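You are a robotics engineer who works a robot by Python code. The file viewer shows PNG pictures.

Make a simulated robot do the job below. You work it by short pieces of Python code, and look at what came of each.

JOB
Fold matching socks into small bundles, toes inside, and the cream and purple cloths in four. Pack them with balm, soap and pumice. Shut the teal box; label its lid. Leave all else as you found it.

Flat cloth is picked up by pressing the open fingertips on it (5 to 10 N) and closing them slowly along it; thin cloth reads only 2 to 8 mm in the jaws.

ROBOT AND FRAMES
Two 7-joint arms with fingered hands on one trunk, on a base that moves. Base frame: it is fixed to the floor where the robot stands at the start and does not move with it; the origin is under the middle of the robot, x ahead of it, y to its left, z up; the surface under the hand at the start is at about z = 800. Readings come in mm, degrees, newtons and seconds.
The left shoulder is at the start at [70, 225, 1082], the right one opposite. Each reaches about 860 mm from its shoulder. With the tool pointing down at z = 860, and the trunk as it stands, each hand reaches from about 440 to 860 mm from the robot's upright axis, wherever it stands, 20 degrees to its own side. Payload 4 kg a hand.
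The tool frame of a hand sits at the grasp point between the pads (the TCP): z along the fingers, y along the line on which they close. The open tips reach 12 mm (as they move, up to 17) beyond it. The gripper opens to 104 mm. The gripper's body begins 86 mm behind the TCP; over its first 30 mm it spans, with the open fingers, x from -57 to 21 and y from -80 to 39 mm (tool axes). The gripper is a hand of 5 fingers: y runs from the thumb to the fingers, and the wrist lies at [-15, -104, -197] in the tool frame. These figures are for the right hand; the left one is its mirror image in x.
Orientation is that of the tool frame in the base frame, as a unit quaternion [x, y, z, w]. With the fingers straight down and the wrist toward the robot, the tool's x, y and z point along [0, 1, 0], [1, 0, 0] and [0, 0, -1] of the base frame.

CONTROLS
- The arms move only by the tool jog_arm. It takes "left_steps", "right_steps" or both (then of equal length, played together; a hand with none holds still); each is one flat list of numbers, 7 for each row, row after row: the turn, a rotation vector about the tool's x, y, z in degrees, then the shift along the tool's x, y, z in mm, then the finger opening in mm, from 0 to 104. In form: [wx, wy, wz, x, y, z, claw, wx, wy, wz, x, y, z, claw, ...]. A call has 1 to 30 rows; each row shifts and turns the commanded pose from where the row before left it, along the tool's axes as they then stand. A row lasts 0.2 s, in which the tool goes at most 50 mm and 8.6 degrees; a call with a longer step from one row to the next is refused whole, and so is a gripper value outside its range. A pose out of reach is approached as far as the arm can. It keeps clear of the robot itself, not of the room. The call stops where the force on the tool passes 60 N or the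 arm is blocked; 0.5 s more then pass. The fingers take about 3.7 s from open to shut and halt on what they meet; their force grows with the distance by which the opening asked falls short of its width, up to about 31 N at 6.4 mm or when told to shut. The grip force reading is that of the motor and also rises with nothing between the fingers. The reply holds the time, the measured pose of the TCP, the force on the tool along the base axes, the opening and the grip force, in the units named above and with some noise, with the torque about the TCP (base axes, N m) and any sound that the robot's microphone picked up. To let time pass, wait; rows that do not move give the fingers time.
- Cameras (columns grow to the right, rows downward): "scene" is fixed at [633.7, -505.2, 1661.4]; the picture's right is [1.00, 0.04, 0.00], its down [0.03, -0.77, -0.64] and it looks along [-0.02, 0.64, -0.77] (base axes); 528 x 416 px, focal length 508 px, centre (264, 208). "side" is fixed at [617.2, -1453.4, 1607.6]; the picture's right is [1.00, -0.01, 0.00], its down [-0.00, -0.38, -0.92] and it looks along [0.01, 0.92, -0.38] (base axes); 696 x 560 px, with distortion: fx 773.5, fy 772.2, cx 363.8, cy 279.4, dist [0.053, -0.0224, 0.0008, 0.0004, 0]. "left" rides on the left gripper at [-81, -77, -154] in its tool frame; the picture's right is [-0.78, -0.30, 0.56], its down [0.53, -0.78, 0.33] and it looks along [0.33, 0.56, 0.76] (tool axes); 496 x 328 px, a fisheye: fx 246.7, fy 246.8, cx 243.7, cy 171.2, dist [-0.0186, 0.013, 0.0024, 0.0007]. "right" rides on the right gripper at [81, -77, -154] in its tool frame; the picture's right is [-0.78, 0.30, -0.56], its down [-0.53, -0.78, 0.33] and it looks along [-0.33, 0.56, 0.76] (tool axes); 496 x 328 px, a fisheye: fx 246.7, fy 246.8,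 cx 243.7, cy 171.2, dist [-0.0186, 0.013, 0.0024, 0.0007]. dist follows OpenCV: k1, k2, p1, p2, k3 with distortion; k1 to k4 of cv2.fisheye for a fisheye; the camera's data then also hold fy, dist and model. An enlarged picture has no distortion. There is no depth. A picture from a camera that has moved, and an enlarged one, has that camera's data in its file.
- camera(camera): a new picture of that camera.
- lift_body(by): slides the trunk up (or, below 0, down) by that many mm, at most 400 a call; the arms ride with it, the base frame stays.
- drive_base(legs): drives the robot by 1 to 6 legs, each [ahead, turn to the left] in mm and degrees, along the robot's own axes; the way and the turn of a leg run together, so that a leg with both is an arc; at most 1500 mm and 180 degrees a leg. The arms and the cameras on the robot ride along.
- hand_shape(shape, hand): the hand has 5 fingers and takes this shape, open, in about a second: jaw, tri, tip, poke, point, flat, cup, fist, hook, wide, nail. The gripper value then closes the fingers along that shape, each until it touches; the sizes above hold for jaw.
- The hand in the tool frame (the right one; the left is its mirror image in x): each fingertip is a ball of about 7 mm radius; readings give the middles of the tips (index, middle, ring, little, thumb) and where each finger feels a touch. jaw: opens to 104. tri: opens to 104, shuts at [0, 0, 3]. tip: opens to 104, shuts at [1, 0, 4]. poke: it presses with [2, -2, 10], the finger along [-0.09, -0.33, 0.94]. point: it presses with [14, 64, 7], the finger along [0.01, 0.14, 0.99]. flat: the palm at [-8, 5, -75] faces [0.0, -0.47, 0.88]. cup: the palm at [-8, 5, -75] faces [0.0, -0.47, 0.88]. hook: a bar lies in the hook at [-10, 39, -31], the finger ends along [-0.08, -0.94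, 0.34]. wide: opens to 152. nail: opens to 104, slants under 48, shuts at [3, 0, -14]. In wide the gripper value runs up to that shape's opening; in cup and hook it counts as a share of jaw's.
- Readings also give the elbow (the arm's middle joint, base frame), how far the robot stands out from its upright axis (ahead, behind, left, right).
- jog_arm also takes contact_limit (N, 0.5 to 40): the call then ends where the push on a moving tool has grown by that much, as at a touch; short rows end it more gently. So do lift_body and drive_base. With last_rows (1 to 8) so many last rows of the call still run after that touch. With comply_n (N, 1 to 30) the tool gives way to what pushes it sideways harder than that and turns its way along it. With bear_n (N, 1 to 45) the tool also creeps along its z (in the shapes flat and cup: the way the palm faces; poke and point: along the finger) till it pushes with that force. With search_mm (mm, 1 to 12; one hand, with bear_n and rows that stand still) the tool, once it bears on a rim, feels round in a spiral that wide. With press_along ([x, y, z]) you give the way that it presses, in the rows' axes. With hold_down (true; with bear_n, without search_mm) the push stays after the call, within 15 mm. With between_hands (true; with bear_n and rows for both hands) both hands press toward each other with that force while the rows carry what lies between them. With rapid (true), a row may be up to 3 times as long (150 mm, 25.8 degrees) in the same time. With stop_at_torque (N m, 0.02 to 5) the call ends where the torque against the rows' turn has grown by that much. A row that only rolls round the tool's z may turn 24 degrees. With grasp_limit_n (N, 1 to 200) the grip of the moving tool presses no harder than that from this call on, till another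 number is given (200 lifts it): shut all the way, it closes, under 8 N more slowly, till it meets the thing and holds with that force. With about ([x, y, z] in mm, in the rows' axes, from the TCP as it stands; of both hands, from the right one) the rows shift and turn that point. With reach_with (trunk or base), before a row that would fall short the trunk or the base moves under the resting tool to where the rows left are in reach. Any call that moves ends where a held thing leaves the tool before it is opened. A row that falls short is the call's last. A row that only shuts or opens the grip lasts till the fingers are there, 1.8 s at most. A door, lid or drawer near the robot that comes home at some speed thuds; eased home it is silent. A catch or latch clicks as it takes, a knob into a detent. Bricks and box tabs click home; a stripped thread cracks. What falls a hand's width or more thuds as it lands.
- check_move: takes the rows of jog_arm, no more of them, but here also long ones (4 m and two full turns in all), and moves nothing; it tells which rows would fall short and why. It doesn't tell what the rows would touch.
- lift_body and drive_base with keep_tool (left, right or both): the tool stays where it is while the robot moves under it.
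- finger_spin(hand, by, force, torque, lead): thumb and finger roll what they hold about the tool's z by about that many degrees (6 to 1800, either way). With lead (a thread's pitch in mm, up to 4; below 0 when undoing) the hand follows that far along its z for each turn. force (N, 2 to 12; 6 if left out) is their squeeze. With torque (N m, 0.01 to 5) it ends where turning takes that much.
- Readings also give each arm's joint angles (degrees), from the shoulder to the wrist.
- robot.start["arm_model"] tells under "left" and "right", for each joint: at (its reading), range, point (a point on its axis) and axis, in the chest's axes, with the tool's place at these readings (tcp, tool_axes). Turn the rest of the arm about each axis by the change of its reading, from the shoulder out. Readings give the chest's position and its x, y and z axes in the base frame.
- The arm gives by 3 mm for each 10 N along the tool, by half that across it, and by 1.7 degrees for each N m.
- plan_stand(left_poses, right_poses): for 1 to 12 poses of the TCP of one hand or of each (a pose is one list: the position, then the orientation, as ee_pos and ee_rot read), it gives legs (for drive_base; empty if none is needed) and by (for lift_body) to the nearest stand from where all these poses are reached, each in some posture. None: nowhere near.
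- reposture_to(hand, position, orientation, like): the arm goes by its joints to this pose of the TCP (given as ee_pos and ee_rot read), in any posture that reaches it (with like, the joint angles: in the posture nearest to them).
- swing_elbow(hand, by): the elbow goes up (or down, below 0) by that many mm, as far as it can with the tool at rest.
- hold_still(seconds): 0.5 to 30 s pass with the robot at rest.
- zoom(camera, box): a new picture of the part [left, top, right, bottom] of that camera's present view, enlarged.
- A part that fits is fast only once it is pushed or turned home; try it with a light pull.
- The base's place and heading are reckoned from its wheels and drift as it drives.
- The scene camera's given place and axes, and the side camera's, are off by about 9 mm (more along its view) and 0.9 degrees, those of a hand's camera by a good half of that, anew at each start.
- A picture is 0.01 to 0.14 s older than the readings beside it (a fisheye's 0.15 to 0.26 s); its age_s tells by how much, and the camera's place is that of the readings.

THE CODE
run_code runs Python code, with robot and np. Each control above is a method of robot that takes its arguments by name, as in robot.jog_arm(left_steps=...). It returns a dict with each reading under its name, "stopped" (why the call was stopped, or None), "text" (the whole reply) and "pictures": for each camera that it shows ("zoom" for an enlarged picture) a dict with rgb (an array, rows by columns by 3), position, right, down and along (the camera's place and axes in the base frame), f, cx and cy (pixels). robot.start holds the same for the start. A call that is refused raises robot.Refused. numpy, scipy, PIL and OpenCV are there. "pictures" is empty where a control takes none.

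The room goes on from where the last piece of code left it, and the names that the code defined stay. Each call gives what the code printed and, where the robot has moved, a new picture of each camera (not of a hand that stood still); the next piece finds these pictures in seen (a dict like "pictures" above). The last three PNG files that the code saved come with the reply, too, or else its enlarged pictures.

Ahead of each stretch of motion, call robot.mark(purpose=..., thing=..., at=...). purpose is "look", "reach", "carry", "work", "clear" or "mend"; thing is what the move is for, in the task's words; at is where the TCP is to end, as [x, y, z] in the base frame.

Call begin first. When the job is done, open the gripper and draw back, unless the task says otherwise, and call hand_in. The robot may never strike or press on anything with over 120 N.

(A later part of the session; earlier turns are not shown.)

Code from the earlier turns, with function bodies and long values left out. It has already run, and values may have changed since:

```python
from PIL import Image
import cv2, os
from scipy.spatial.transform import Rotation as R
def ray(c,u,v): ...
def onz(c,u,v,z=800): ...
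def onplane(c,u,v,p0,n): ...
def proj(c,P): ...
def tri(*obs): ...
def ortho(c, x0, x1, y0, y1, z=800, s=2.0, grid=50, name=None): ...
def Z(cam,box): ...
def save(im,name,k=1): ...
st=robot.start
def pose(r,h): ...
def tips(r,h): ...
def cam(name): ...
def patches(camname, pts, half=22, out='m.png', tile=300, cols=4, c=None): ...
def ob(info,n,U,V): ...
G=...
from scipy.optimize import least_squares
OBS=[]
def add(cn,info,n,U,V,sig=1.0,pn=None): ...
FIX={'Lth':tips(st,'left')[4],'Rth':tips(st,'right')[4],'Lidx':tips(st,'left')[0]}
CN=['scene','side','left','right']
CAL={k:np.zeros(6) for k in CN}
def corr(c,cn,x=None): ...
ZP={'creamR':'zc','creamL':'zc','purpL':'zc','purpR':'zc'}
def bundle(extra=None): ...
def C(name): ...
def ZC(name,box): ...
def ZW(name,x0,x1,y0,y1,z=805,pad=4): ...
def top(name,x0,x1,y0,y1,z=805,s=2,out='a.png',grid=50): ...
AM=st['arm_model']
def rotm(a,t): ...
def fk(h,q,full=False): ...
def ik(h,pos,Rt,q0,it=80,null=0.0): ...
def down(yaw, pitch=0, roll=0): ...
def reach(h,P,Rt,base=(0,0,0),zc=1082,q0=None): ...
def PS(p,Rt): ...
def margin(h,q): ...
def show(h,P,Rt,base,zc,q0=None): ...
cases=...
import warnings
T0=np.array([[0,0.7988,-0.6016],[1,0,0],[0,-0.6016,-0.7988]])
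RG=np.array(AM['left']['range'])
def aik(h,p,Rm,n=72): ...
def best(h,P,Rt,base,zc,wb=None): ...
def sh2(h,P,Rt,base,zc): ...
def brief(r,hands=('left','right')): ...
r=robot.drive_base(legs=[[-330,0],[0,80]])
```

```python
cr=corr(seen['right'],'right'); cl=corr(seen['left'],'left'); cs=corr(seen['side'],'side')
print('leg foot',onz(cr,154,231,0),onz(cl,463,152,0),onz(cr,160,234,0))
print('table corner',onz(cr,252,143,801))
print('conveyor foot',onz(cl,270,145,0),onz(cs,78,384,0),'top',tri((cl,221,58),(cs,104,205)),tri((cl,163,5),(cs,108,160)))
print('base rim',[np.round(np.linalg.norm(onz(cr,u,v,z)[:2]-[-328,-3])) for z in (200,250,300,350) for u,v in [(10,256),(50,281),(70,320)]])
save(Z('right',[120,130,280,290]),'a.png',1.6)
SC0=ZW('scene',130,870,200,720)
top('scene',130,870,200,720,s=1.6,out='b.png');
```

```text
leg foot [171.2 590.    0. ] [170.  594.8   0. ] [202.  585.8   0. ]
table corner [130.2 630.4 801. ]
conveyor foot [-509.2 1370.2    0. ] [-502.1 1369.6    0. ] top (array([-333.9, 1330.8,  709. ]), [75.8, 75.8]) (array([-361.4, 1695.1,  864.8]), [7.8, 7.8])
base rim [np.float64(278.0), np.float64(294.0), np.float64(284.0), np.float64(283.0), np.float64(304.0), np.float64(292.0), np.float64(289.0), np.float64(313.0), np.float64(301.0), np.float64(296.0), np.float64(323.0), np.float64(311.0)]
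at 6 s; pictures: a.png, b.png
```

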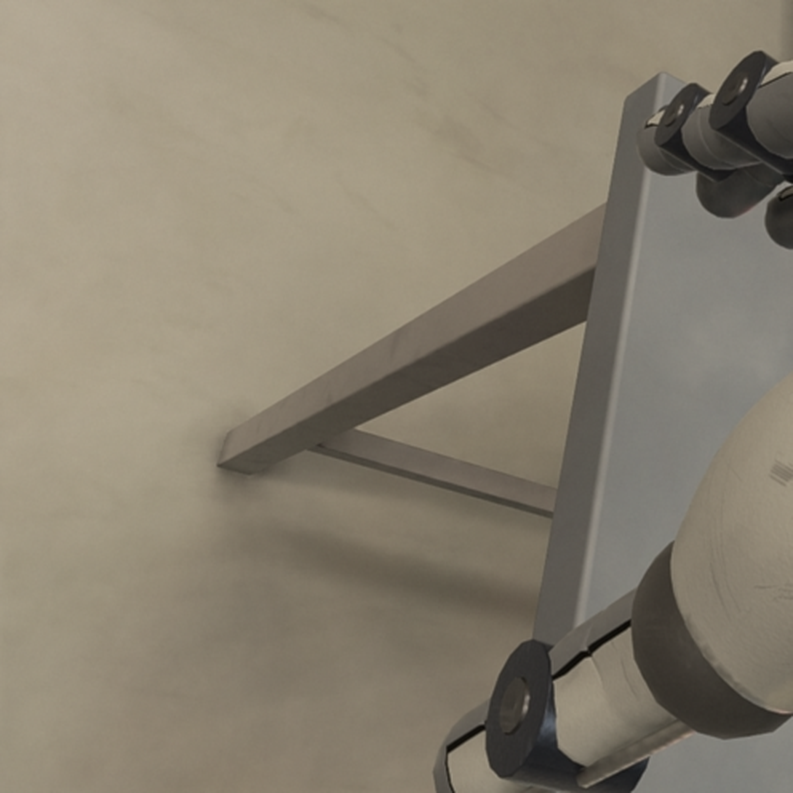

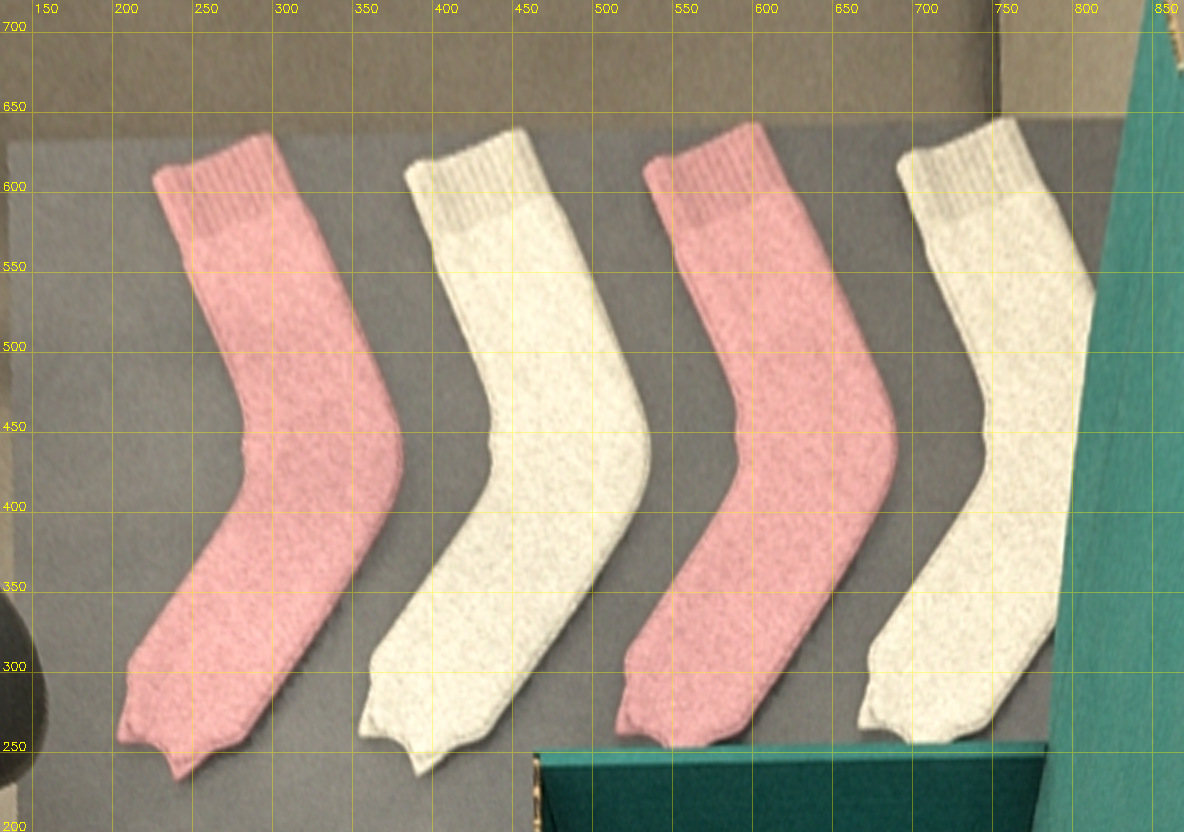

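```python
cases=[('left',[752,570,812],down(0)),('right',[737,325,812],down(10)),('left',[443,565,815],down(0)),('right',[428,320,815],down(10))]
for base in [(-25,350,0),(-25,350,3),(-25,350,5)]:
    print(base,[ (best(h,P,Rt,base,1082,int(h=='right'))[[3,10]] if best(h,P,Rt,base,1082,int(h=='right')) is not None else None) for h,P,Rt in cases])
r=robot.drive_base(legs=[[200,0],[250,-76.5],[90,0]]); LAST=r; brief(r)
```

```text
(-25, 350, 0) [array([44.7, 42.7]), array([37.2, 25.3]), array([131.1,  12.9]), array([124.6,  19.4])]
(-25, 350, 3) [array([37.5, 35.5]), array([44.7, 31.3]), array([128.7,  15.3]), array([127.,  17.])]
(-25, 350, 5) [array([31.4, 29.4]), array([49. , 34.9]), array([127.1,  16.9]), array([128.7,  15.3])]
t 12.0 stopped: None | base [-27.7, 350.9, 3.0] chest z 1082.0
  left [500.  627.8 946.9] F [ 0.6  1.1 -0.7] open 103.7 grip 0.0 q [61, 51, -41, 115, 54, -96, 45]
  right [480.3  88.5 952. ] F [-0.6 -2.6 -1.1] open 103.7 grip 0.1 q [53, 61, -32, 124, -120, 95, -136]
at 12 s; pictures: scene, right, left, side
```

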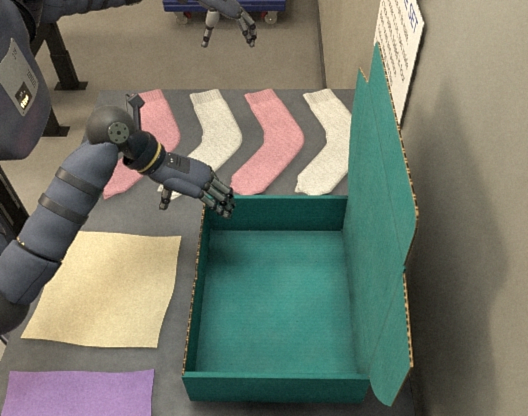

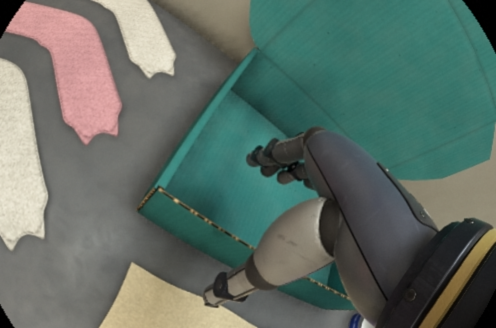

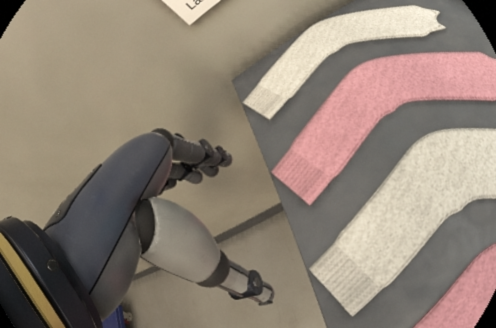

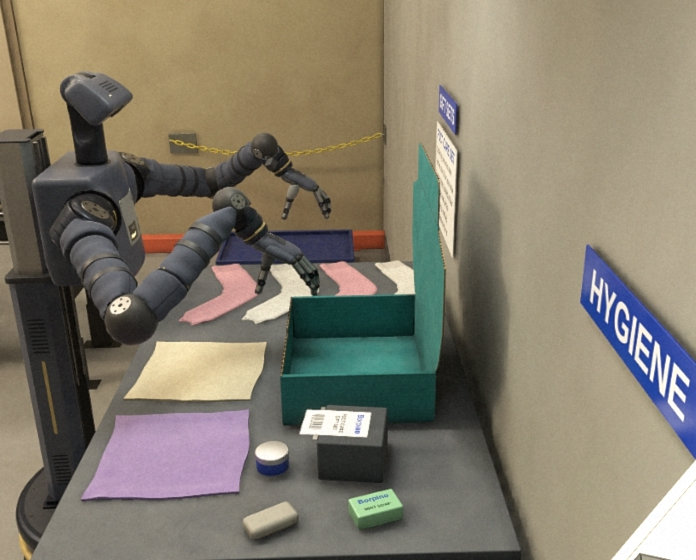

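```python
G['cuffW2a']=[383,612,806];G['cuffW2b']=[456,640,806];G['cuffW4a']=[690,619,806];G['cuffW4b']=[762,646,806];G['w2s2']=[355,261,805];G['w2s2b']=[392,236,805]
G['Lth1']=tips(LAST,'left')[4];G['Lidx1']=tips(LAST,'left')[0];G['Rth1']=tips(LAST,'right')[4]
Ia=patches('right',{k:G[k] for k in ['flt','creamL','w2','p2','w2s2','w2s2b']},out='t1.png',half=24,cols=4,c=C('right'))
Ib=patches('left',{k:G[k] for k in ['cuffW2a','cuffW2b','cuffW4a','cuffW4b']},out='t2.png',half=24,c=C('left'))
Ic=patches('scene',{k:G[k] for k in ['cuffW2a','cuffW2b','cuffW4a','cuffW4b','Lth1','Lidx1','Rth1','w2s2b']},out='b.png',half=16)
Id=patches('side',{k:G[k] for k in ['Lth1','Lidx1','Rth1','w2s2b']},out='c.png',half=20)
save(np.vstack([np.array(Image.open('t1.png')),np.array(Image.open('t2.png'))]),'a.png'); os.remove('t1.png'); os.remove('t2.png')
```

```text
at 12 s; pictures: b.png, c.png, a.png
```

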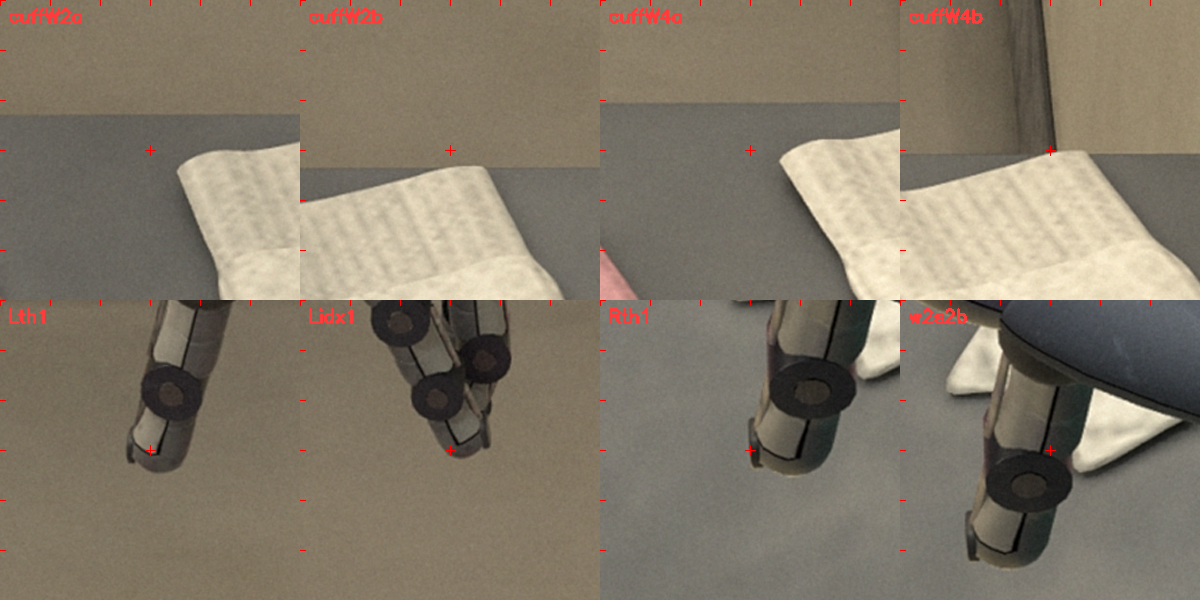

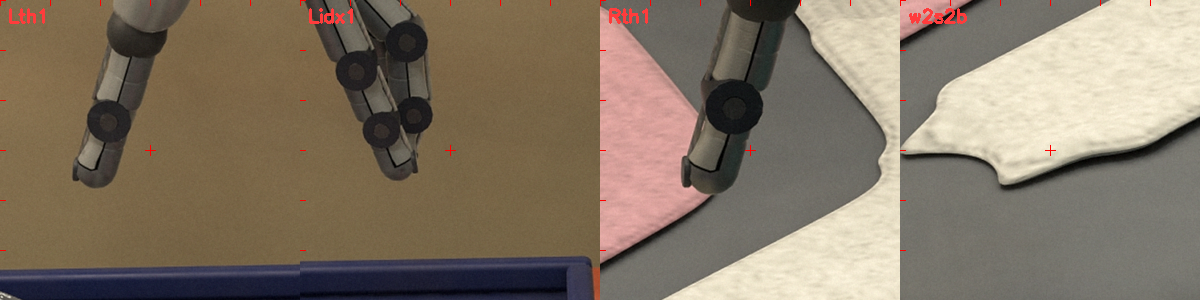

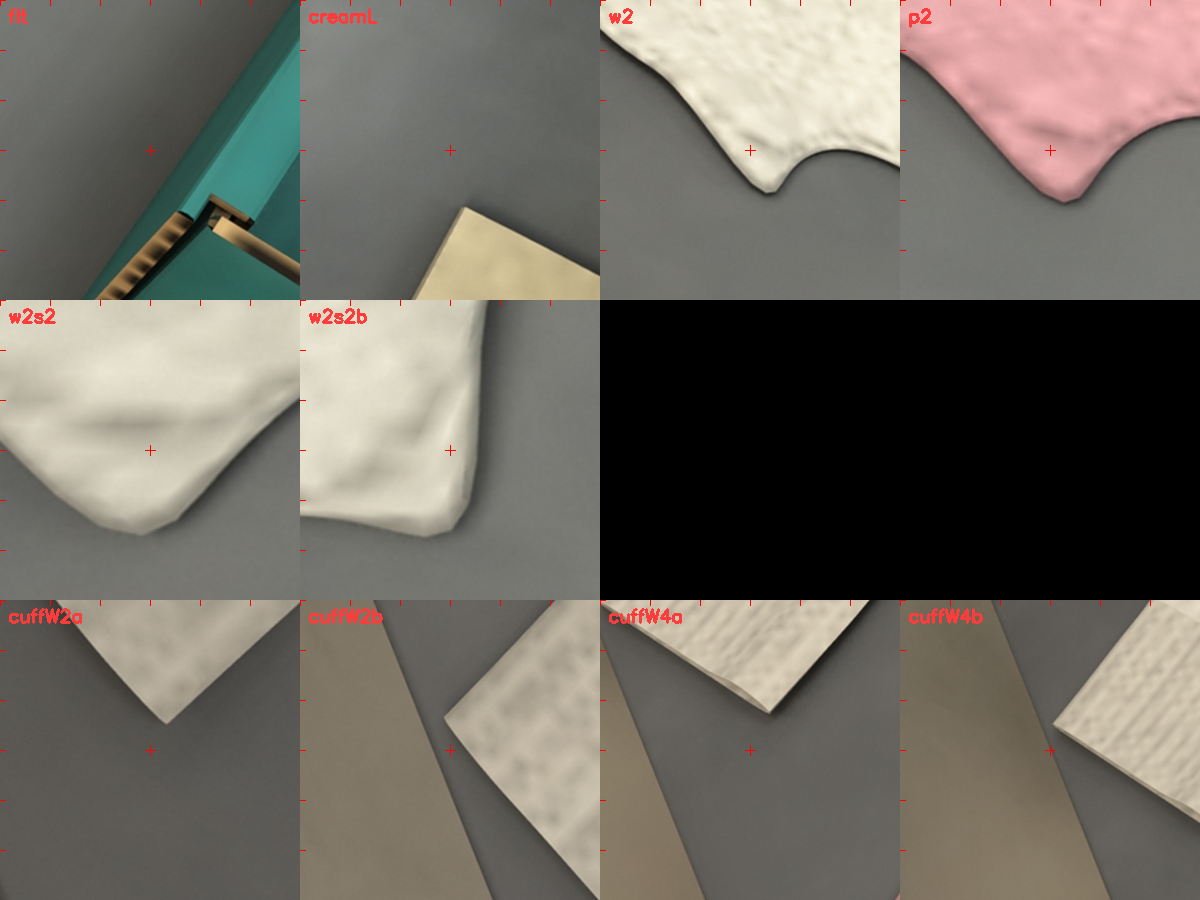

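```python
# W: reported frame -> true frame, (dx,dy,dtheta) about the pivot
def Wp(p,w,piv): 
    return R.from_euler('z',w[2],degrees=True).apply(np.array(p,float)-[piv[0],piv[1],0])+[piv[0]+w[0],piv[1]+w[1],0]
def Wc(c,w,piv):
    d=dict(c); Rz=R.from_euler('z',w[2],degrees=True); d['position']=Wp(c['position'],w,piv)
    for k in ('right','down','along'): d[k]=Rz.apply(c[k])
    return d
OB2=[o+(0,) for o in OBS]; PIV=[(0,0),(-27.7,350.9)]; FX={k:(v,0) for k,v in FIX.items()}
def add2(cn,info,n,U,V,sig,k):
    z,u,v=ob(info,n,U,V); OB2.append((cn,n,{a:w for a,w in z.items() if a!='rgb'},u,v,sig,k))
for n,U,V,s in [('flt',180,211,1),('creamL',465,207,.6),('w2',769,191,1.5),('p2',1064,201,1.5),('w2s2b',445,533,1.5)]: add2('right',Ia,n,U,V,s,1)
for n,U,V,s in [('cuffW2a',166,122,1),('cuffW2b',444,118,1),('cuffW4a',770,113,1),('cuffW4b',1053,123,1)]: add2('left',Ib,n,U,V,s,1)
for n,U,V,s in [('cuffW2a',178,171,1),('cuffW2b',484,168,1),('cuffW4a',780,160,1),('cuffW4b',1085,153,1),('Lth1',161,447,1.2),('Lidx1',463,437,1.2),('Rth1',793,442,1.2),('w2s2b',1079,468,1.5)]: add2('scene',Ic,n,U,V,s,0)
for n,U,V,s in [('Lth1',96,170,1.2),('Lidx1',398,162,1.2),('Rth1',714,171,1.2),('w2s2b',1002,181,1.5)]: add2('side',Id,n,U,V,s,0)
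for n in ('Lth1','Lidx1','Rth1'): FX[n]=(G[n].copy(),1)
WS=[np.zeros(3),np.zeros(3)]; ZT=[]
def bundle2(verbose=True):
    names=sorted({o[1] for o in OB2 if o[1] not in FX}); nw=len(PIV)-1; o0=25+3*nw
    x0=np.concatenate([CAL[c] for c in CN]+[[805.]]+[WS[k] for k in range(1,nw+1)]+[np.array(G[n],float) for n in names])
    def res(x,vb=False):
        r=[]; ws=[np.zeros(3)]+[x[25+3*k:28+3*k] for k in range(nw)]
        for i,cn in enumerate(CN): r+=list(x[6*i:6*i+6]/(np.array([5,5,9,.55,.55,.55]) if i<2 else np.array([3,3,5,.32,.32,.32])))
        pts={n:x[o0+3*i:o0+3+3*i] for i,n in enumerate(names)}
        for n,(p,k) in FX.items(): pts[n]=Wp(p,ws[k],PIV[k])
        for cn,n,z,u,v,sig,k in OB2:
            i=CN.index(cn); c=corr(z,cn,x[6*i:6*i+6])
            if i>=2 and k: c=Wc(c,ws[k],PIV[k])
            o,d=ray(c,u,v); e=np.cross(pts[n]-o,d); r+=list(e/sig)
            if vb and np.linalg.norm(e)>1: print(cn,n,k,round(np.linalg.norm(e),1),end=' | ')
        for n in ZP: r.append((pts[n][2]-x[24])/0.5)
        r.append((x[24]-804)/4)
        for zt in ZT: r.append((x[24]-4-zt)/0.7)
        r.append((pts['frt'][2]-pts['flt'][2])/0.7); r.append((pts['frt'][2]-pts['hR'][2])/0.7); r.append((pts['frb'][2]-x[24]+3)/1.5)
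        for n in ('w2','p2','w2s2b','cuffW2a','cuffW2b','cuffW4a','cuffW4b'): r.append((pts[n][2]-x[24])/2)
        return np.array(r)
    s=least_squares(res,x0); res(s.x,True); print()
    for i,cn in enumerate(CN): CAL[cn]=s.x[6*i:6*i+6]; print(cn,np.round(CAL[cn],2).tolist())
    for k in range(nw): WS[k+1]=s.x[25+3*k:28+3*k]
    print('zc',s.x[24],'cost',s.cost,'W',[np.round(w,2).tolist() for w in WS])
    for i,n in enumerate(names): G[n]=s.x[o0+3*i:o0+3+3*i]
    if verbose: print({n:np.round(G[n],1).tolist() for n in names})
bundle2()
```

```text
scene Lidx 0 1.4 | side Lidx 0 1.2 | side Lth1 0 1.0 | 
scene [0.99, 0.74, 4.8, 0.1, -0.51, 0.6]
side [1.53, -0.24, 4.24, 0.17, 0.36, 0.52]
left [4.45, -1.88, 1.31, 0.01, 0.29, -0.07]
right [-0.24, -3.11, 3.96, 0.09, 0.05, 0.15]
zc 805.6753551706848 cost 10.789640205677081 W [[0.0, 0.0, 0.0], [-0.6, 1.29, 0.51]]
{'creamL': [427.3, 133.7, 805.7], 'creamR': [418.4, -115.3, 805.6], 'cuffW2a': [384.0, 607.2, 806.1], 'cuffW2b': [458.4, 638.1, 804.5], 'cuffW4a': [690.2, 611.6, 806.8], 'cuffW4b': [763.6, 643.4, 805.4], 'flt': [483.4, 161.5, 905.4], 'frb': [490.2, -206.6, 802.5], 'frt': [489.3, -207.0, 905.4], 'hR': [773.5, -201.9, 905.4], 'ibBL': [766.4, 158.8, 802.2], 'labA': [539.9, -271.6, 875.3], 'labB': [530.9, -346.8, 875.3], 'p2': [514.2, 260.9, 805.1], 'purpL': [420.5, -154.6, 805.9], 'purpR': [433.5, -403.0, 805.7], 'w2': [665.5, 264.2, 805.0], 'w2s2b': [390.1, 235.0, 804.5]}
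at 12 s; pictures: none, as the robot has not moved
```

```python
from scipy.interpolate import CubicSpline, PchipInterpolator
from scipy.spatial.transform import Slerp
W=WS[1].copy(); PV=PIV[1]
def C(name):
    c=corr(cam(name),name); return Wc(c,W,PV) if name in('left','right') else c
def ZC(name,box):
    c=corr(Z(name,box),name); return Wc(c,W,PV) if name in('left','right') else c
def cur(h,r=None):
    p,q=pose(r or LAST,h); return Wp(p,W,PV), R.from_euler('z',W[2],degrees=True)*q
def ttips(h,r=None):
    r=r or LAST; p,q=cur(h,r); return p+q.apply(np.array(r[h+'_fingertips'],float))
def ypr(q):
    e=(down(0).inv()*q); M=q.as_matrix()
    a=(R.from_matrix(M@np.array([[0,1,0],[1,0,0],[0,0,-1.]]))).as_euler('ZYX',degrees=True); return np.round([a[0],a[1],a[2]],1)
OPEN={'left':104.,'right':104.}
def sample(p0,q0,wps,s,tt=None):
    P=np.array([p0]+[np.array(w[0],float) for w in wps]); Qs=[q0]
    for w in wps: Qs.append(w[1] if w[1] is not None else Qs[-1])
    if tt is None:
        d=np.array([max(np.linalg.norm(P[i+1]-P[i]),np.degrees((Qs[i].inv()*Qs[i+1]).magnitude())*4,1e-3) for i in range(len(wps))])
        t=np.concatenate([[0],np.cumsum(d)])/d.sum()
    else: t=np.array([0]+list(tt),float)
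    s=np.clip(s,0,1)
    return PchipInterpolator(t,P)(s), Slerp(t,R.concatenate(Qs))(np.clip(s,t[0],t[-1])), t
def torows(p0,q0,ps,qs,op):
    rows=[];p,q=p0,q0
    for i in range(len(ps)):
        rows+=list(np.degrees((q.inv()*qs[i]).as_rotvec()))+list(q.inv().apply(ps[i]-p))+[float(op[i])]; p,q=ps[i],qs[i]
    return [round(float(x),3) for x in rows]
def ease(n,k=0.25):
    u=np.linspace(0,1,400); v=np.minimum(1,np.minimum((u+0.04)/k,(1.04-u)/k)) if k else np.ones(400); c=np.cumsum(v); c=(c-c[0])/(c[-1]-c[0])
    return np.interp(np.arange(1,n+1)/n,u,c)
def plan(L=None,Rr=None,oL=None,oR=None,v=35,w=7.5,n=None,k=0.25,hold=0,tt=None,start=None):
    H={h:x for h,x in (('left',L),('right',Rr)) if x is not None}; O={'left':oL,'right':oR}
    S={h:(start or {}).get(h) or cur(h) for h in H}
    def build(n):
        out={}
        for h,wps in H.items():
            s=ease(n,k); ps,qs,t=sample(*S[h],wps,s,tt)
            o=O[h] if O[h] is not None else OPEN[h]
            op=np.full(n,float(o)) if np.isscalar(o) else np.interp(s,t,[OPEN[h]]+list(o))
            out[h]=torows(*S[h],ps,qs,op)+[0,0,0,0,0,0,float(op[-1])]*hold
        return out
    if n: return build(n)
    for n in range(1,121):
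        out=build(n); A=np.vstack([np.array(x).reshape(-1,7) for x in out.values()])
        if np.linalg.norm(A[:,3:6],axis=1).max()<=v and np.linalg.norm(A[:,:3],axis=1).max()<=w: return out
    raise Exception('too long')
def chk(pl):
    n=len(next(iter(pl.values())))//7
    if n>30: print('(first 30 of',n,'rows)')
    print(n,'rows:',robot.check_move(**{h+'_steps':x[:210] for h,x in pl.items()})['text'])
def run(pl,quiet=False,**kw):
    global LAST
    n=len(next(iter(pl.values())))//7; parts=int(np.ceil(n/30)); per=int(np.ceil(n/parts))
    for i in range(0,n,per):
        r=robot.jog_arm(**{h+'_steps':x[7*i:7*(i+per)] for h,x in pl.items()},**kw); LAST=r
        for h,x in pl.items(): OPEN[h]=x[7*i:7*(i+per)][-1]
        if r['stopped']: break
    if not quiet: rep(list(pl))
    return r
def rep(hands=('left','right')):
    r=LAST; print('t',r['time_s'],'stopped:',r['stopped'])
    for h in hands:
        p,q=cur(h); print(' ',h,p,'ypr',ypr(q),'F',np.array(r[h+'_contact_force']),'open',r[h+'_opening'],'grip',r[h+'_grasp_force'],'q',np.round(r[h+'_joint angles']).astype(int).tolist(),'elb',r[h+'_elbow'])
    known={'stopped','text','time_s','pictures','trunk travel left (down, up)','robot x, y, heading','stands out','chest position','chest axes'}
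    for k,v in r.items():
        if k in known or any(k==h+s for h in('left','right') for s in ('_ee_pos','_ee_rot','_contact_force','_ft_torque','_opening','_grasp_force','_shape','_fingertips','_joint angles','_elbow')): continue
        print('   ',k,':',v)
pl=plan(L=[([600,600,935],down(0)),([720,572,890],down(0)),([752,565,840],down(0))],Rr=[([560,255,950],down(5)),([690,318,900],down(5)),([735,320,840],down(5))],oL=45,oR=45)
chk(pl)
```

```text
16 rows: every row is in reach
left fingertips at the last pose, as now bent (base frame): [[813.0, 550.0, 837.0], [814.0, 567.0, 836.0], [815.0, 584.0, 840.0], [812.0, 599.0, 859.0], [696.0, 557.0, 838.0]]
right fingertips at the last pose, as now bent (base frame): [[793.0, 322.0, 837.0], [795.0, 305.0, 836.0], [797.0, 289.0, 840.0], [796.0, 273.0, 859.0], [677.0, 307.0, 838.0]]
at 12 s; pictures: scene, side
```

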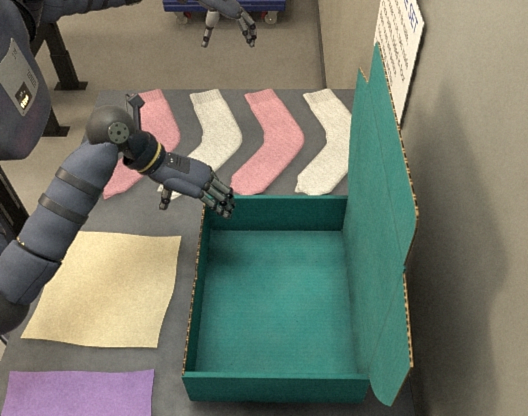

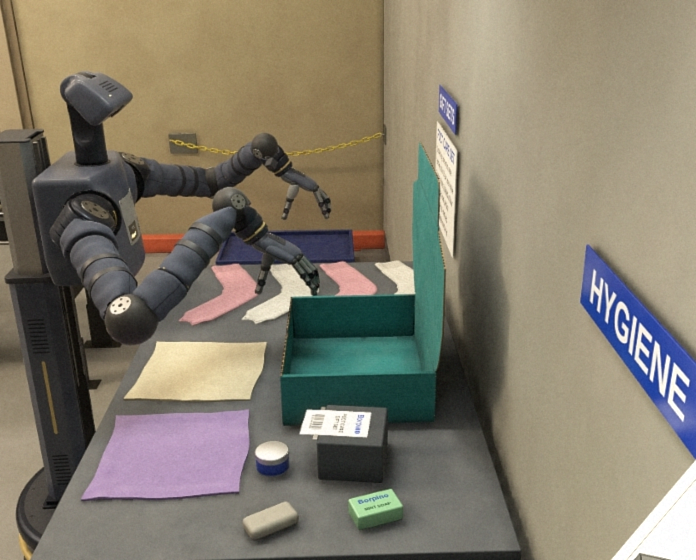

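```python
robot.mark(purpose='reach',thing='far white sock',at=[752,565,820])
run(pl)
for h in ('left','right'): print(LAST[h+'_fingertips'])
```

```text
t 15.8 stopped: None
  left [752.  565.1 839.5] ypr [-0.1  0.2 -0. ] F [-0.1  0.2  0. ] open 45.4 grip 0.1 q [76, 9, -51, 34, 42, -61, 15] elb [347.0, 633.0, 1014.0]
  right [735.  319.8 840.2] ypr [ 5.   0.  -0.2] F [-1.3 -0.4  0.9] open 46.1 grip 0.2 q [76, 8, -66, 47, -136, 65, -144] elb [375.0, 117.0, 1014.0]
    left joints allow a turn about the tool's z of : [20.0, -30.0]
    right joints allow a turn about the tool's z of : [40.0, -20.0]
[[-5.9, 29.8, 3.1], [11.1, 28.6, 4.1], [26.8, 30.2, -0.3], [41.8, 32.6, -12.2], [-0.6, -29.6, 3.0]]
[[6.0, 30.3, 4.2], [-10.9, 29.5, 4.1], [-27.9, 30.6, -0.4], [-42.6, 32.3, -11.9], [0.2, -30.3, 3.1]]
at 16 s; pictures: scene, right, left, side
```

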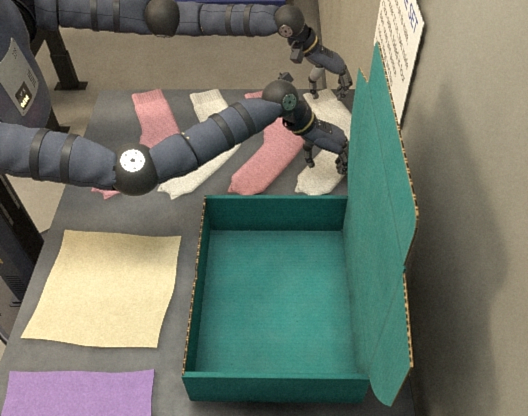

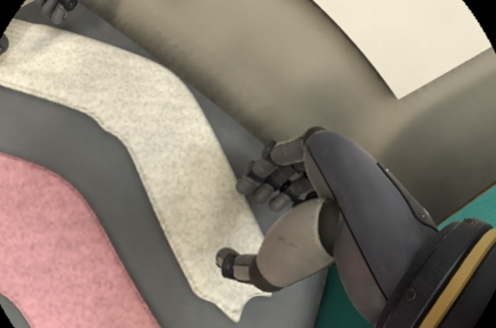

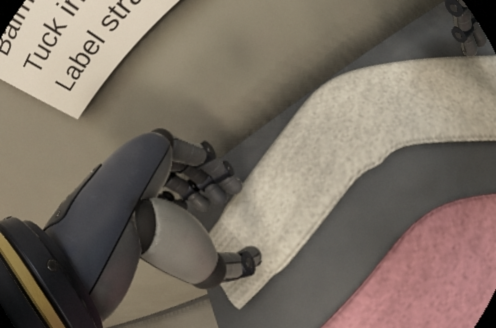

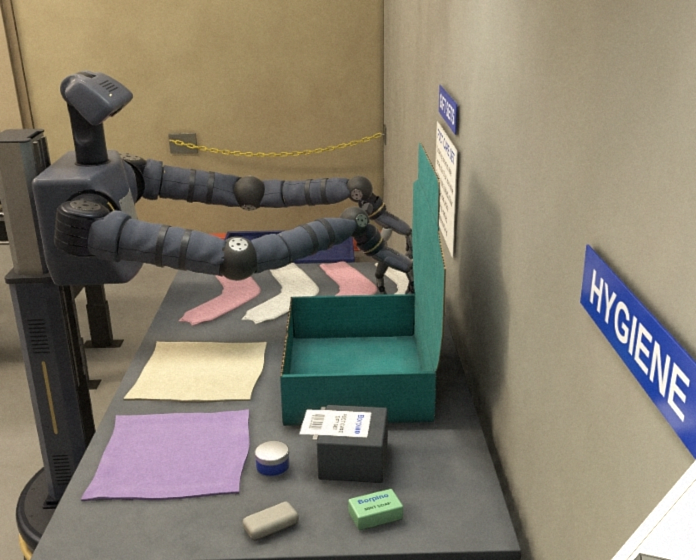

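```python
def still(hs,ops):
    return {h:sum([[0,0,0,0,0,0,float(o)] for o in (ops[h] if isinstance(ops,dict) else ops)],[]) for h in hs}
run(plan(L=[([752,565,819],down(0))],Rr=[([735,320,819],down(5))],v=10),quiet=True)
r=run(still(['left','right'],[45]*4),bear_n=7)
print(r['text'])
```

```text
t 18.0 stopped: None
  left [751.9 564.7 813.2] ypr [-0.1 -0.3  0. ] F [-0.4  0.4  1.8] open 45.4 grip 0.0 q [73, 9, -51, 32, 41, -58, 16] elb [344.0, 631.0, 1001.0]
  right [735.6 320.3 813.5] ypr [ 5.  -0.1 -0.1] F [-0.7 -1.8  5.6] open 45.4 grip 0.1 q [74, 8, -67, 45, -137, 62, -143] elb [372.0, 120.0, 1003.0]
    left_mean force : [-0.05, 0.2, 1.44]
    right_mean force : [-0.32, -1.56, 2.78]
    left joints allow a turn about the tool's z of : [20.0, -30.0]
    right joints allow a turn about the tool's z of : [40.0, -20.0]
time_s: 18.0
left_ee_pos: [754.3, 556.5, 813.2]
left_ee_rot: [0.711, 0.703, 0.002, 0.002]
left_contact_force: [-0.4, 0.4, 1.8]
left_mean force: [-0.05, 0.2, 1.44]
left_ft_torque: [0.1, 0.07, 0.26]
left_opening: 45.4
left_grasp_force: 0.0
left_shape: jaw
left_fingertips: [[-5.9, 29.8, 3.1], [11.1, 28.6, 4.1], [26.8, 30.2, -0.3], [41.8, 32.6, -12.2], [-0.6, -29.6, 3.0]]
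left_joint angles: [73.4, 8.7, -51.0, 32.5, 41.4, -57.7, 15.5]
left_elbow: [344.0, 631.0, 1001.0]
right_ee_pos: [735.9, 312.3, 813.5]
right_ee_rot: [0.679, 0.734, 0.0, 0.001]
right_contact_force: [-0.7, -1.8, 5.6]
right_mean force: [-0.32, -1.56, 2.78]
right_ft_torque: [0.34, 0.43, 0.33]
right_opening: 45.4
right_grasp_force: 0.1
right_shape: jaw
right_fingertips: [[6.0, 30.3, 4.2], [-10.9, 29.5, 4.1], [-27.9, 30.6, -0.4], [-42.6, 32.3, -11.9], [0.2, -30.3, 3.1]]
right_joint angles: [74.5, 7.8, -67.2, 44.9, -136.6, 62.0, -143.3]
right_elbow: [372.0, 120.0, 1003.0]
left joints allow a turn about the tool's z of: [20.0, -30.0]
right joints allow a turn about the tool's z of: [40.0, -20.0]
trunk travel left (down, up): [-577.0, 363.0]
robot x, y, heading: [-27.7, 350.9, 3.0]
stands out: [860.0, 270.0, 340.0, 330.0]
chest position: [-30.4, 351.2, 1083.1]
chest axes: [[0.9986, 0.0524, 0.0005], [-0.0524, 0.9986, -0.0001], [-0.0005, 0.0, 1.0]]
at 18 s; pictures: scene, right, left, side
```

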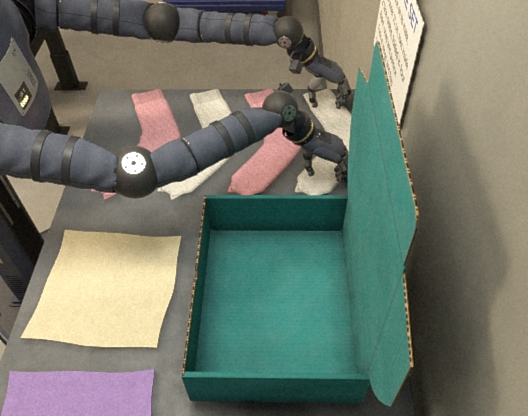

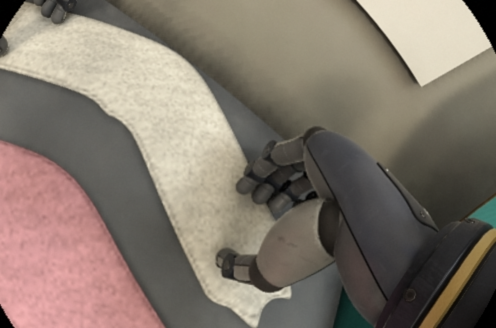

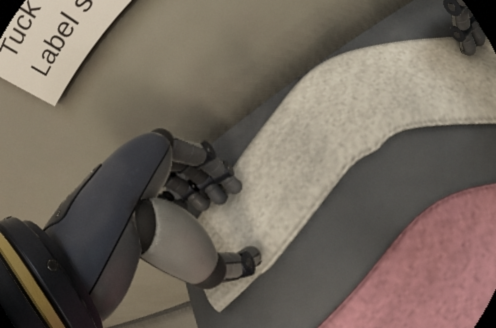

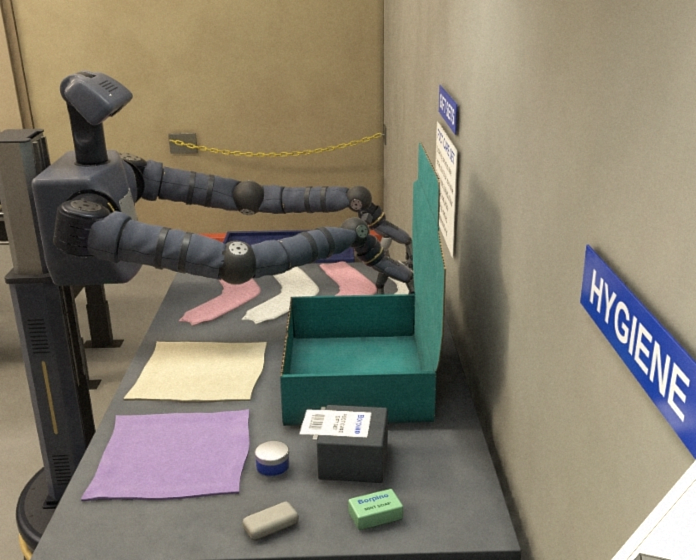

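```python
r=run(still(['left','right'],[45]*5+list(range(41,0,-4))+[0,0]),bear_n=7)
for h in ('left','right'): print(LAST[h+'_fingertips'])
def hz(h,box=None):
    return ZC(h,box or ([120,110,340,320] if h=='right' else [150,110,370,320]))
save(np.hstack([hz('left')['rgb'],hz('right')['rgb']]),'a.png',1.3)
```

```text
t 23.9 stopped: stopped in row 17 (left hand): the held thing left the tool; the commanded pose is now the measured one
  left [753.1 563.  813. ] ypr [-0.1 -1.1 -0.1] F [-1.2  0.3  6.4] open 0.0 grip 3.4 q [73, 8, -51, 32, 41, -57, 15] elb [344.0, 630.0, 1000.0]
  right [735.9 319.7 813. ] ypr [ 5.  -0.7  0.2] F [-0.8  1.   2.7] open 4.0 grip 30.6 q [74, 8, -67, 45, -137, 61, -143] elb [372.0, 118.0, 1001.0]
    left_mean force : [-0.5, 0.43, 6.14]
    right_mean force : [-0.42, -0.66, 6.43]
    left joints allow a turn about the tool's z of : [20.0, -30.0]
    right joints allow a turn about the tool's z of : [40.0, -20.0]
    stopped in row 17 (left hand) : the held thing left the tool; the commanded pose is now the measured one
[[-7.1, 5.1, 4.8], [11.8, 3.9, 4.0], [27.8, 0.3, 0.4], [43.0, 2.4, -11.8], [1.3, 10.1, -2.0]]
[[11.8, 8.4, 2.9], [-11.3, 8.4, 2.8], [-26.4, 5.4, 1.2], [-41.8, 6.9, -12.1], [1.9, -1.1, -1.5]]
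at 24 s; pictures: scene, right, left, side, a.png
```

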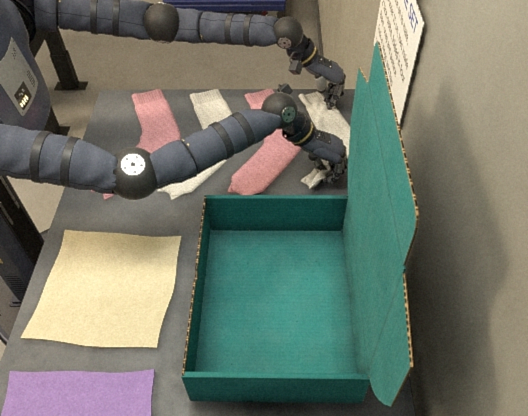

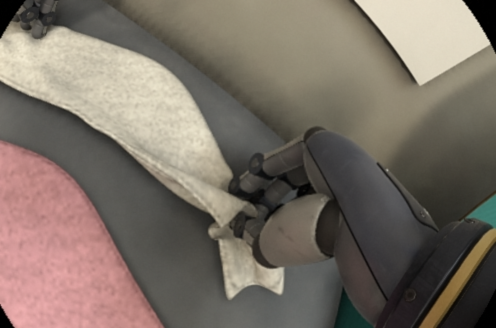

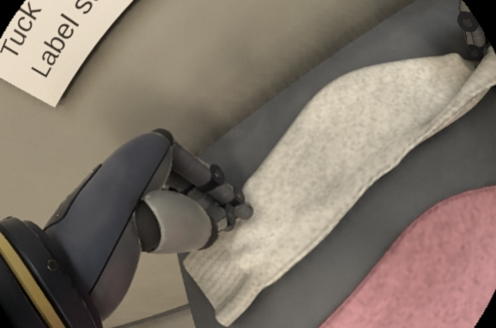

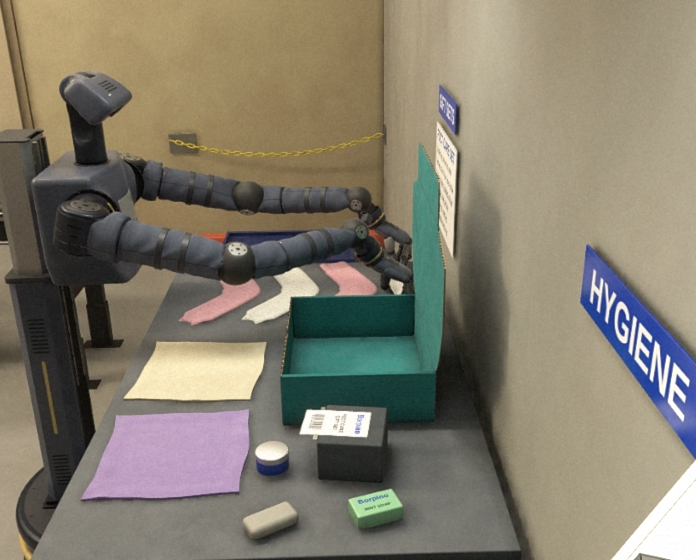

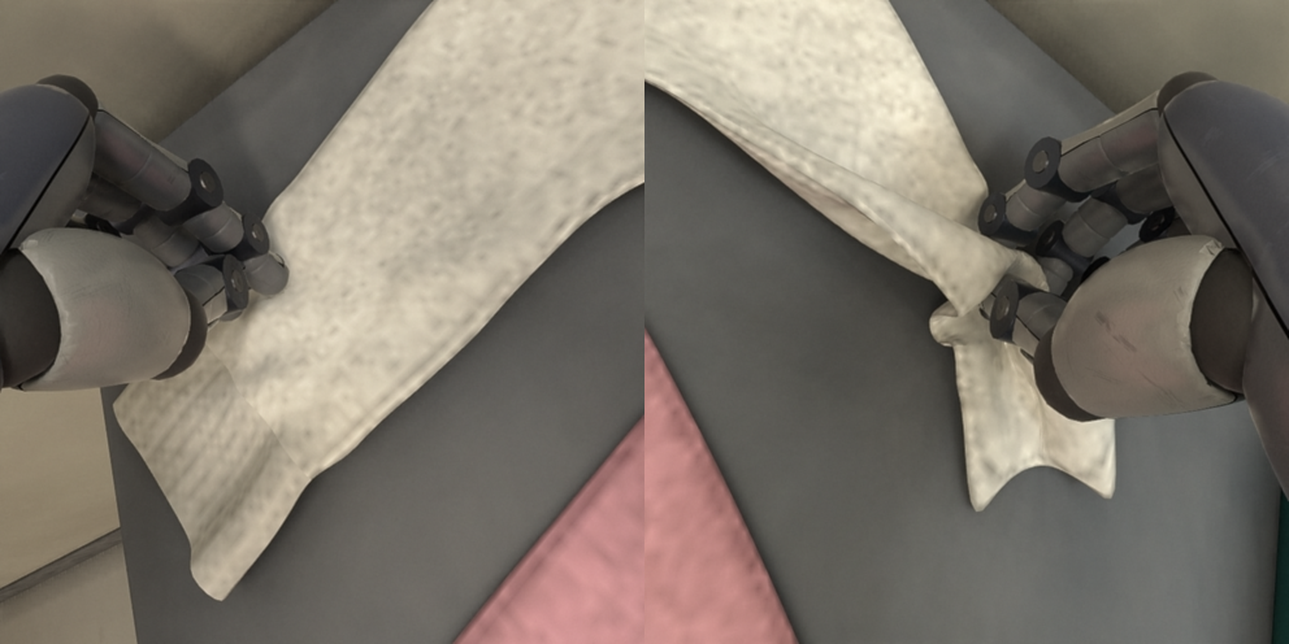

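```python
robot.mark(purpose='mend',thing='far white sock',at=[735,560,814])
im=ortho(C('left'),640,860,400,660,804,3,20,'b.png')
pl=plan(L=[([750,563,822],down(0)),([728,556,822],down(15,-2.5))],oL=56,v=6,n=8)
run(pl)
print(ttips('left'))
def marks(im,pts,x0,y1,s,col=(255,0,0),rad=7):
    for p in pts: cv2.circle(im,(int((p[0]-x0)*s),int((y1-p[1])*s)),int(rad*s),col,1)
    return im
def view(name,x0,x1,y0,y1,z=804,s=3,hands=(),out='a.png',grid=20,zoom=True,pts=()):
    c=C(name)
    if zoom:
        try: c=ZW(name,x0,x1,y0,y1,z)
        except Exception as e: print(e)
    im=ortho(c,x0,x1,y0,y1,z,s,grid)
    for h in hands: marks(im,ttips(h)[[0,1,2,4]],x0,y1,s)
    marks(im,pts,x0,y1,s,(0,0,255),3)
    if out: save(im,out)
    return im
view('left',640,860,400,660,hands=['left'],zoom=False);
```

```text
t 26.5 stopped: None
  left [728.2 557.3 817.7] ypr [15.  -2.1  0.5] F [1.1 0.4 0.3] open 54.7 grip 0.0 q [69, 12, -54, 50, 28, -69, 42] elb [333.0, 650.0, 977.0]
    left joints allow a turn about the tool's z of : [60.0, -40.0]
[[763.9 560.8 814.6]
 [759.4 577.3 815.6]
 [754.3 592.9 819.4]
 [751.9 607.9 831. ]
 [693.9 547.8 813. ]]
at 26 s; pictures: scene, left, side, b.png, a.png
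```

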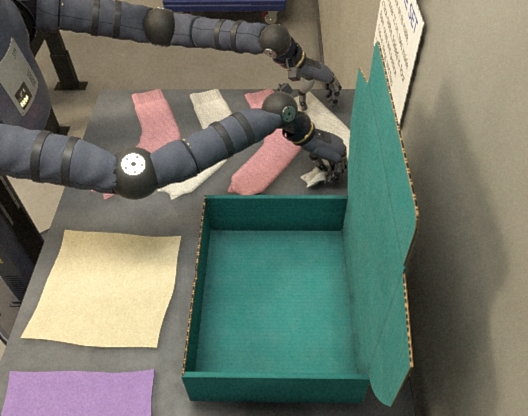

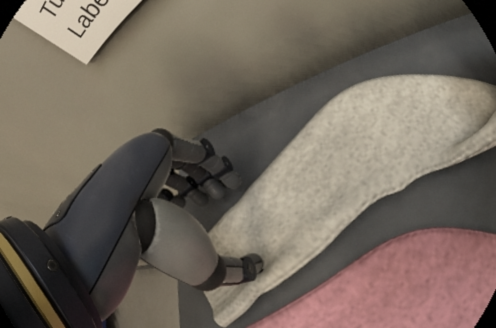

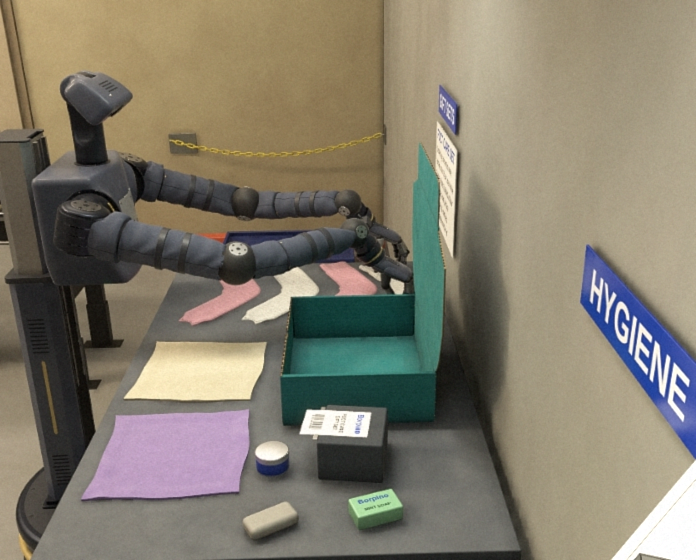

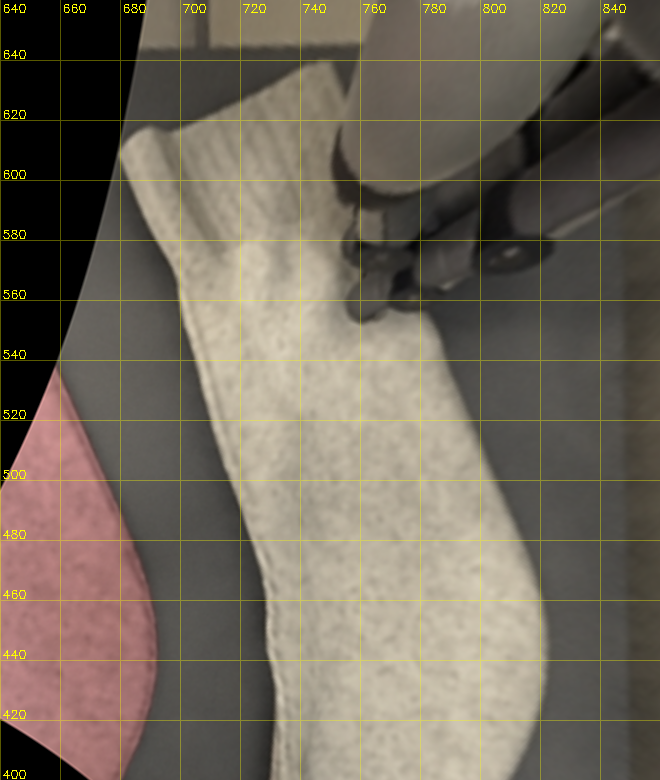

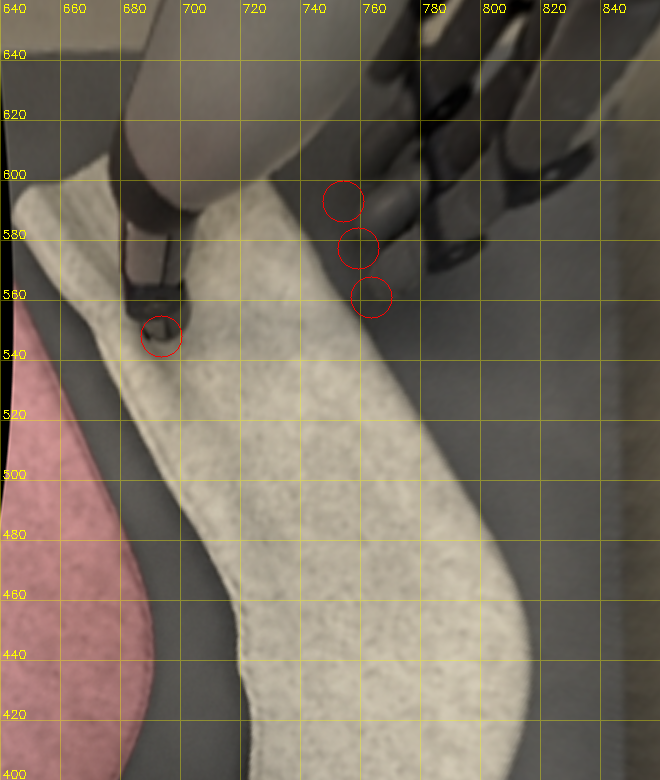

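```python
run(plan(L=[([726,556,813],down(20,-0.6))],v=5),quiet=True)
r=run(still(['left'],[56]*5+list(range(52,0,-4))+[0,0]),bear_n=9,grasp_limit_n=14)
print(LAST['left_fingertips'])
save(np.hstack([hz('left')['rgb'],hz('right')['rgb']]),'a.png',1.3)
```

```text
t 32.9 stopped: None
  left [726.9 555.  810.1] ypr [19.7 -1.  -0.6] F [2.2 0.9 9.2] open 14.4 grip 13.6 q [69, 11, -54, 47, 26, -70, 47] elb [335.0, 641.0, 976.0]
    left_mean force : [1.44, 1.08, 7.95]
    left_touch : [[-9.6, 14.8, 11.1], [7.1, 10.8, 10.8], None, None, None]
    right_mean force : [-1.89, 0.16, 3.96]
    left joints allow a turn about the tool's z of : [60.0, -30.0]
[[-5.7, 14.0, 2.4], [10.3, 13.1, 3.2], [27.9, 10.6, 0.2], [42.7, 14.4, -11.6], [-2.0, -1.4, 0.0]]
at 33 s; pictures: scene, left, side, a.png
```

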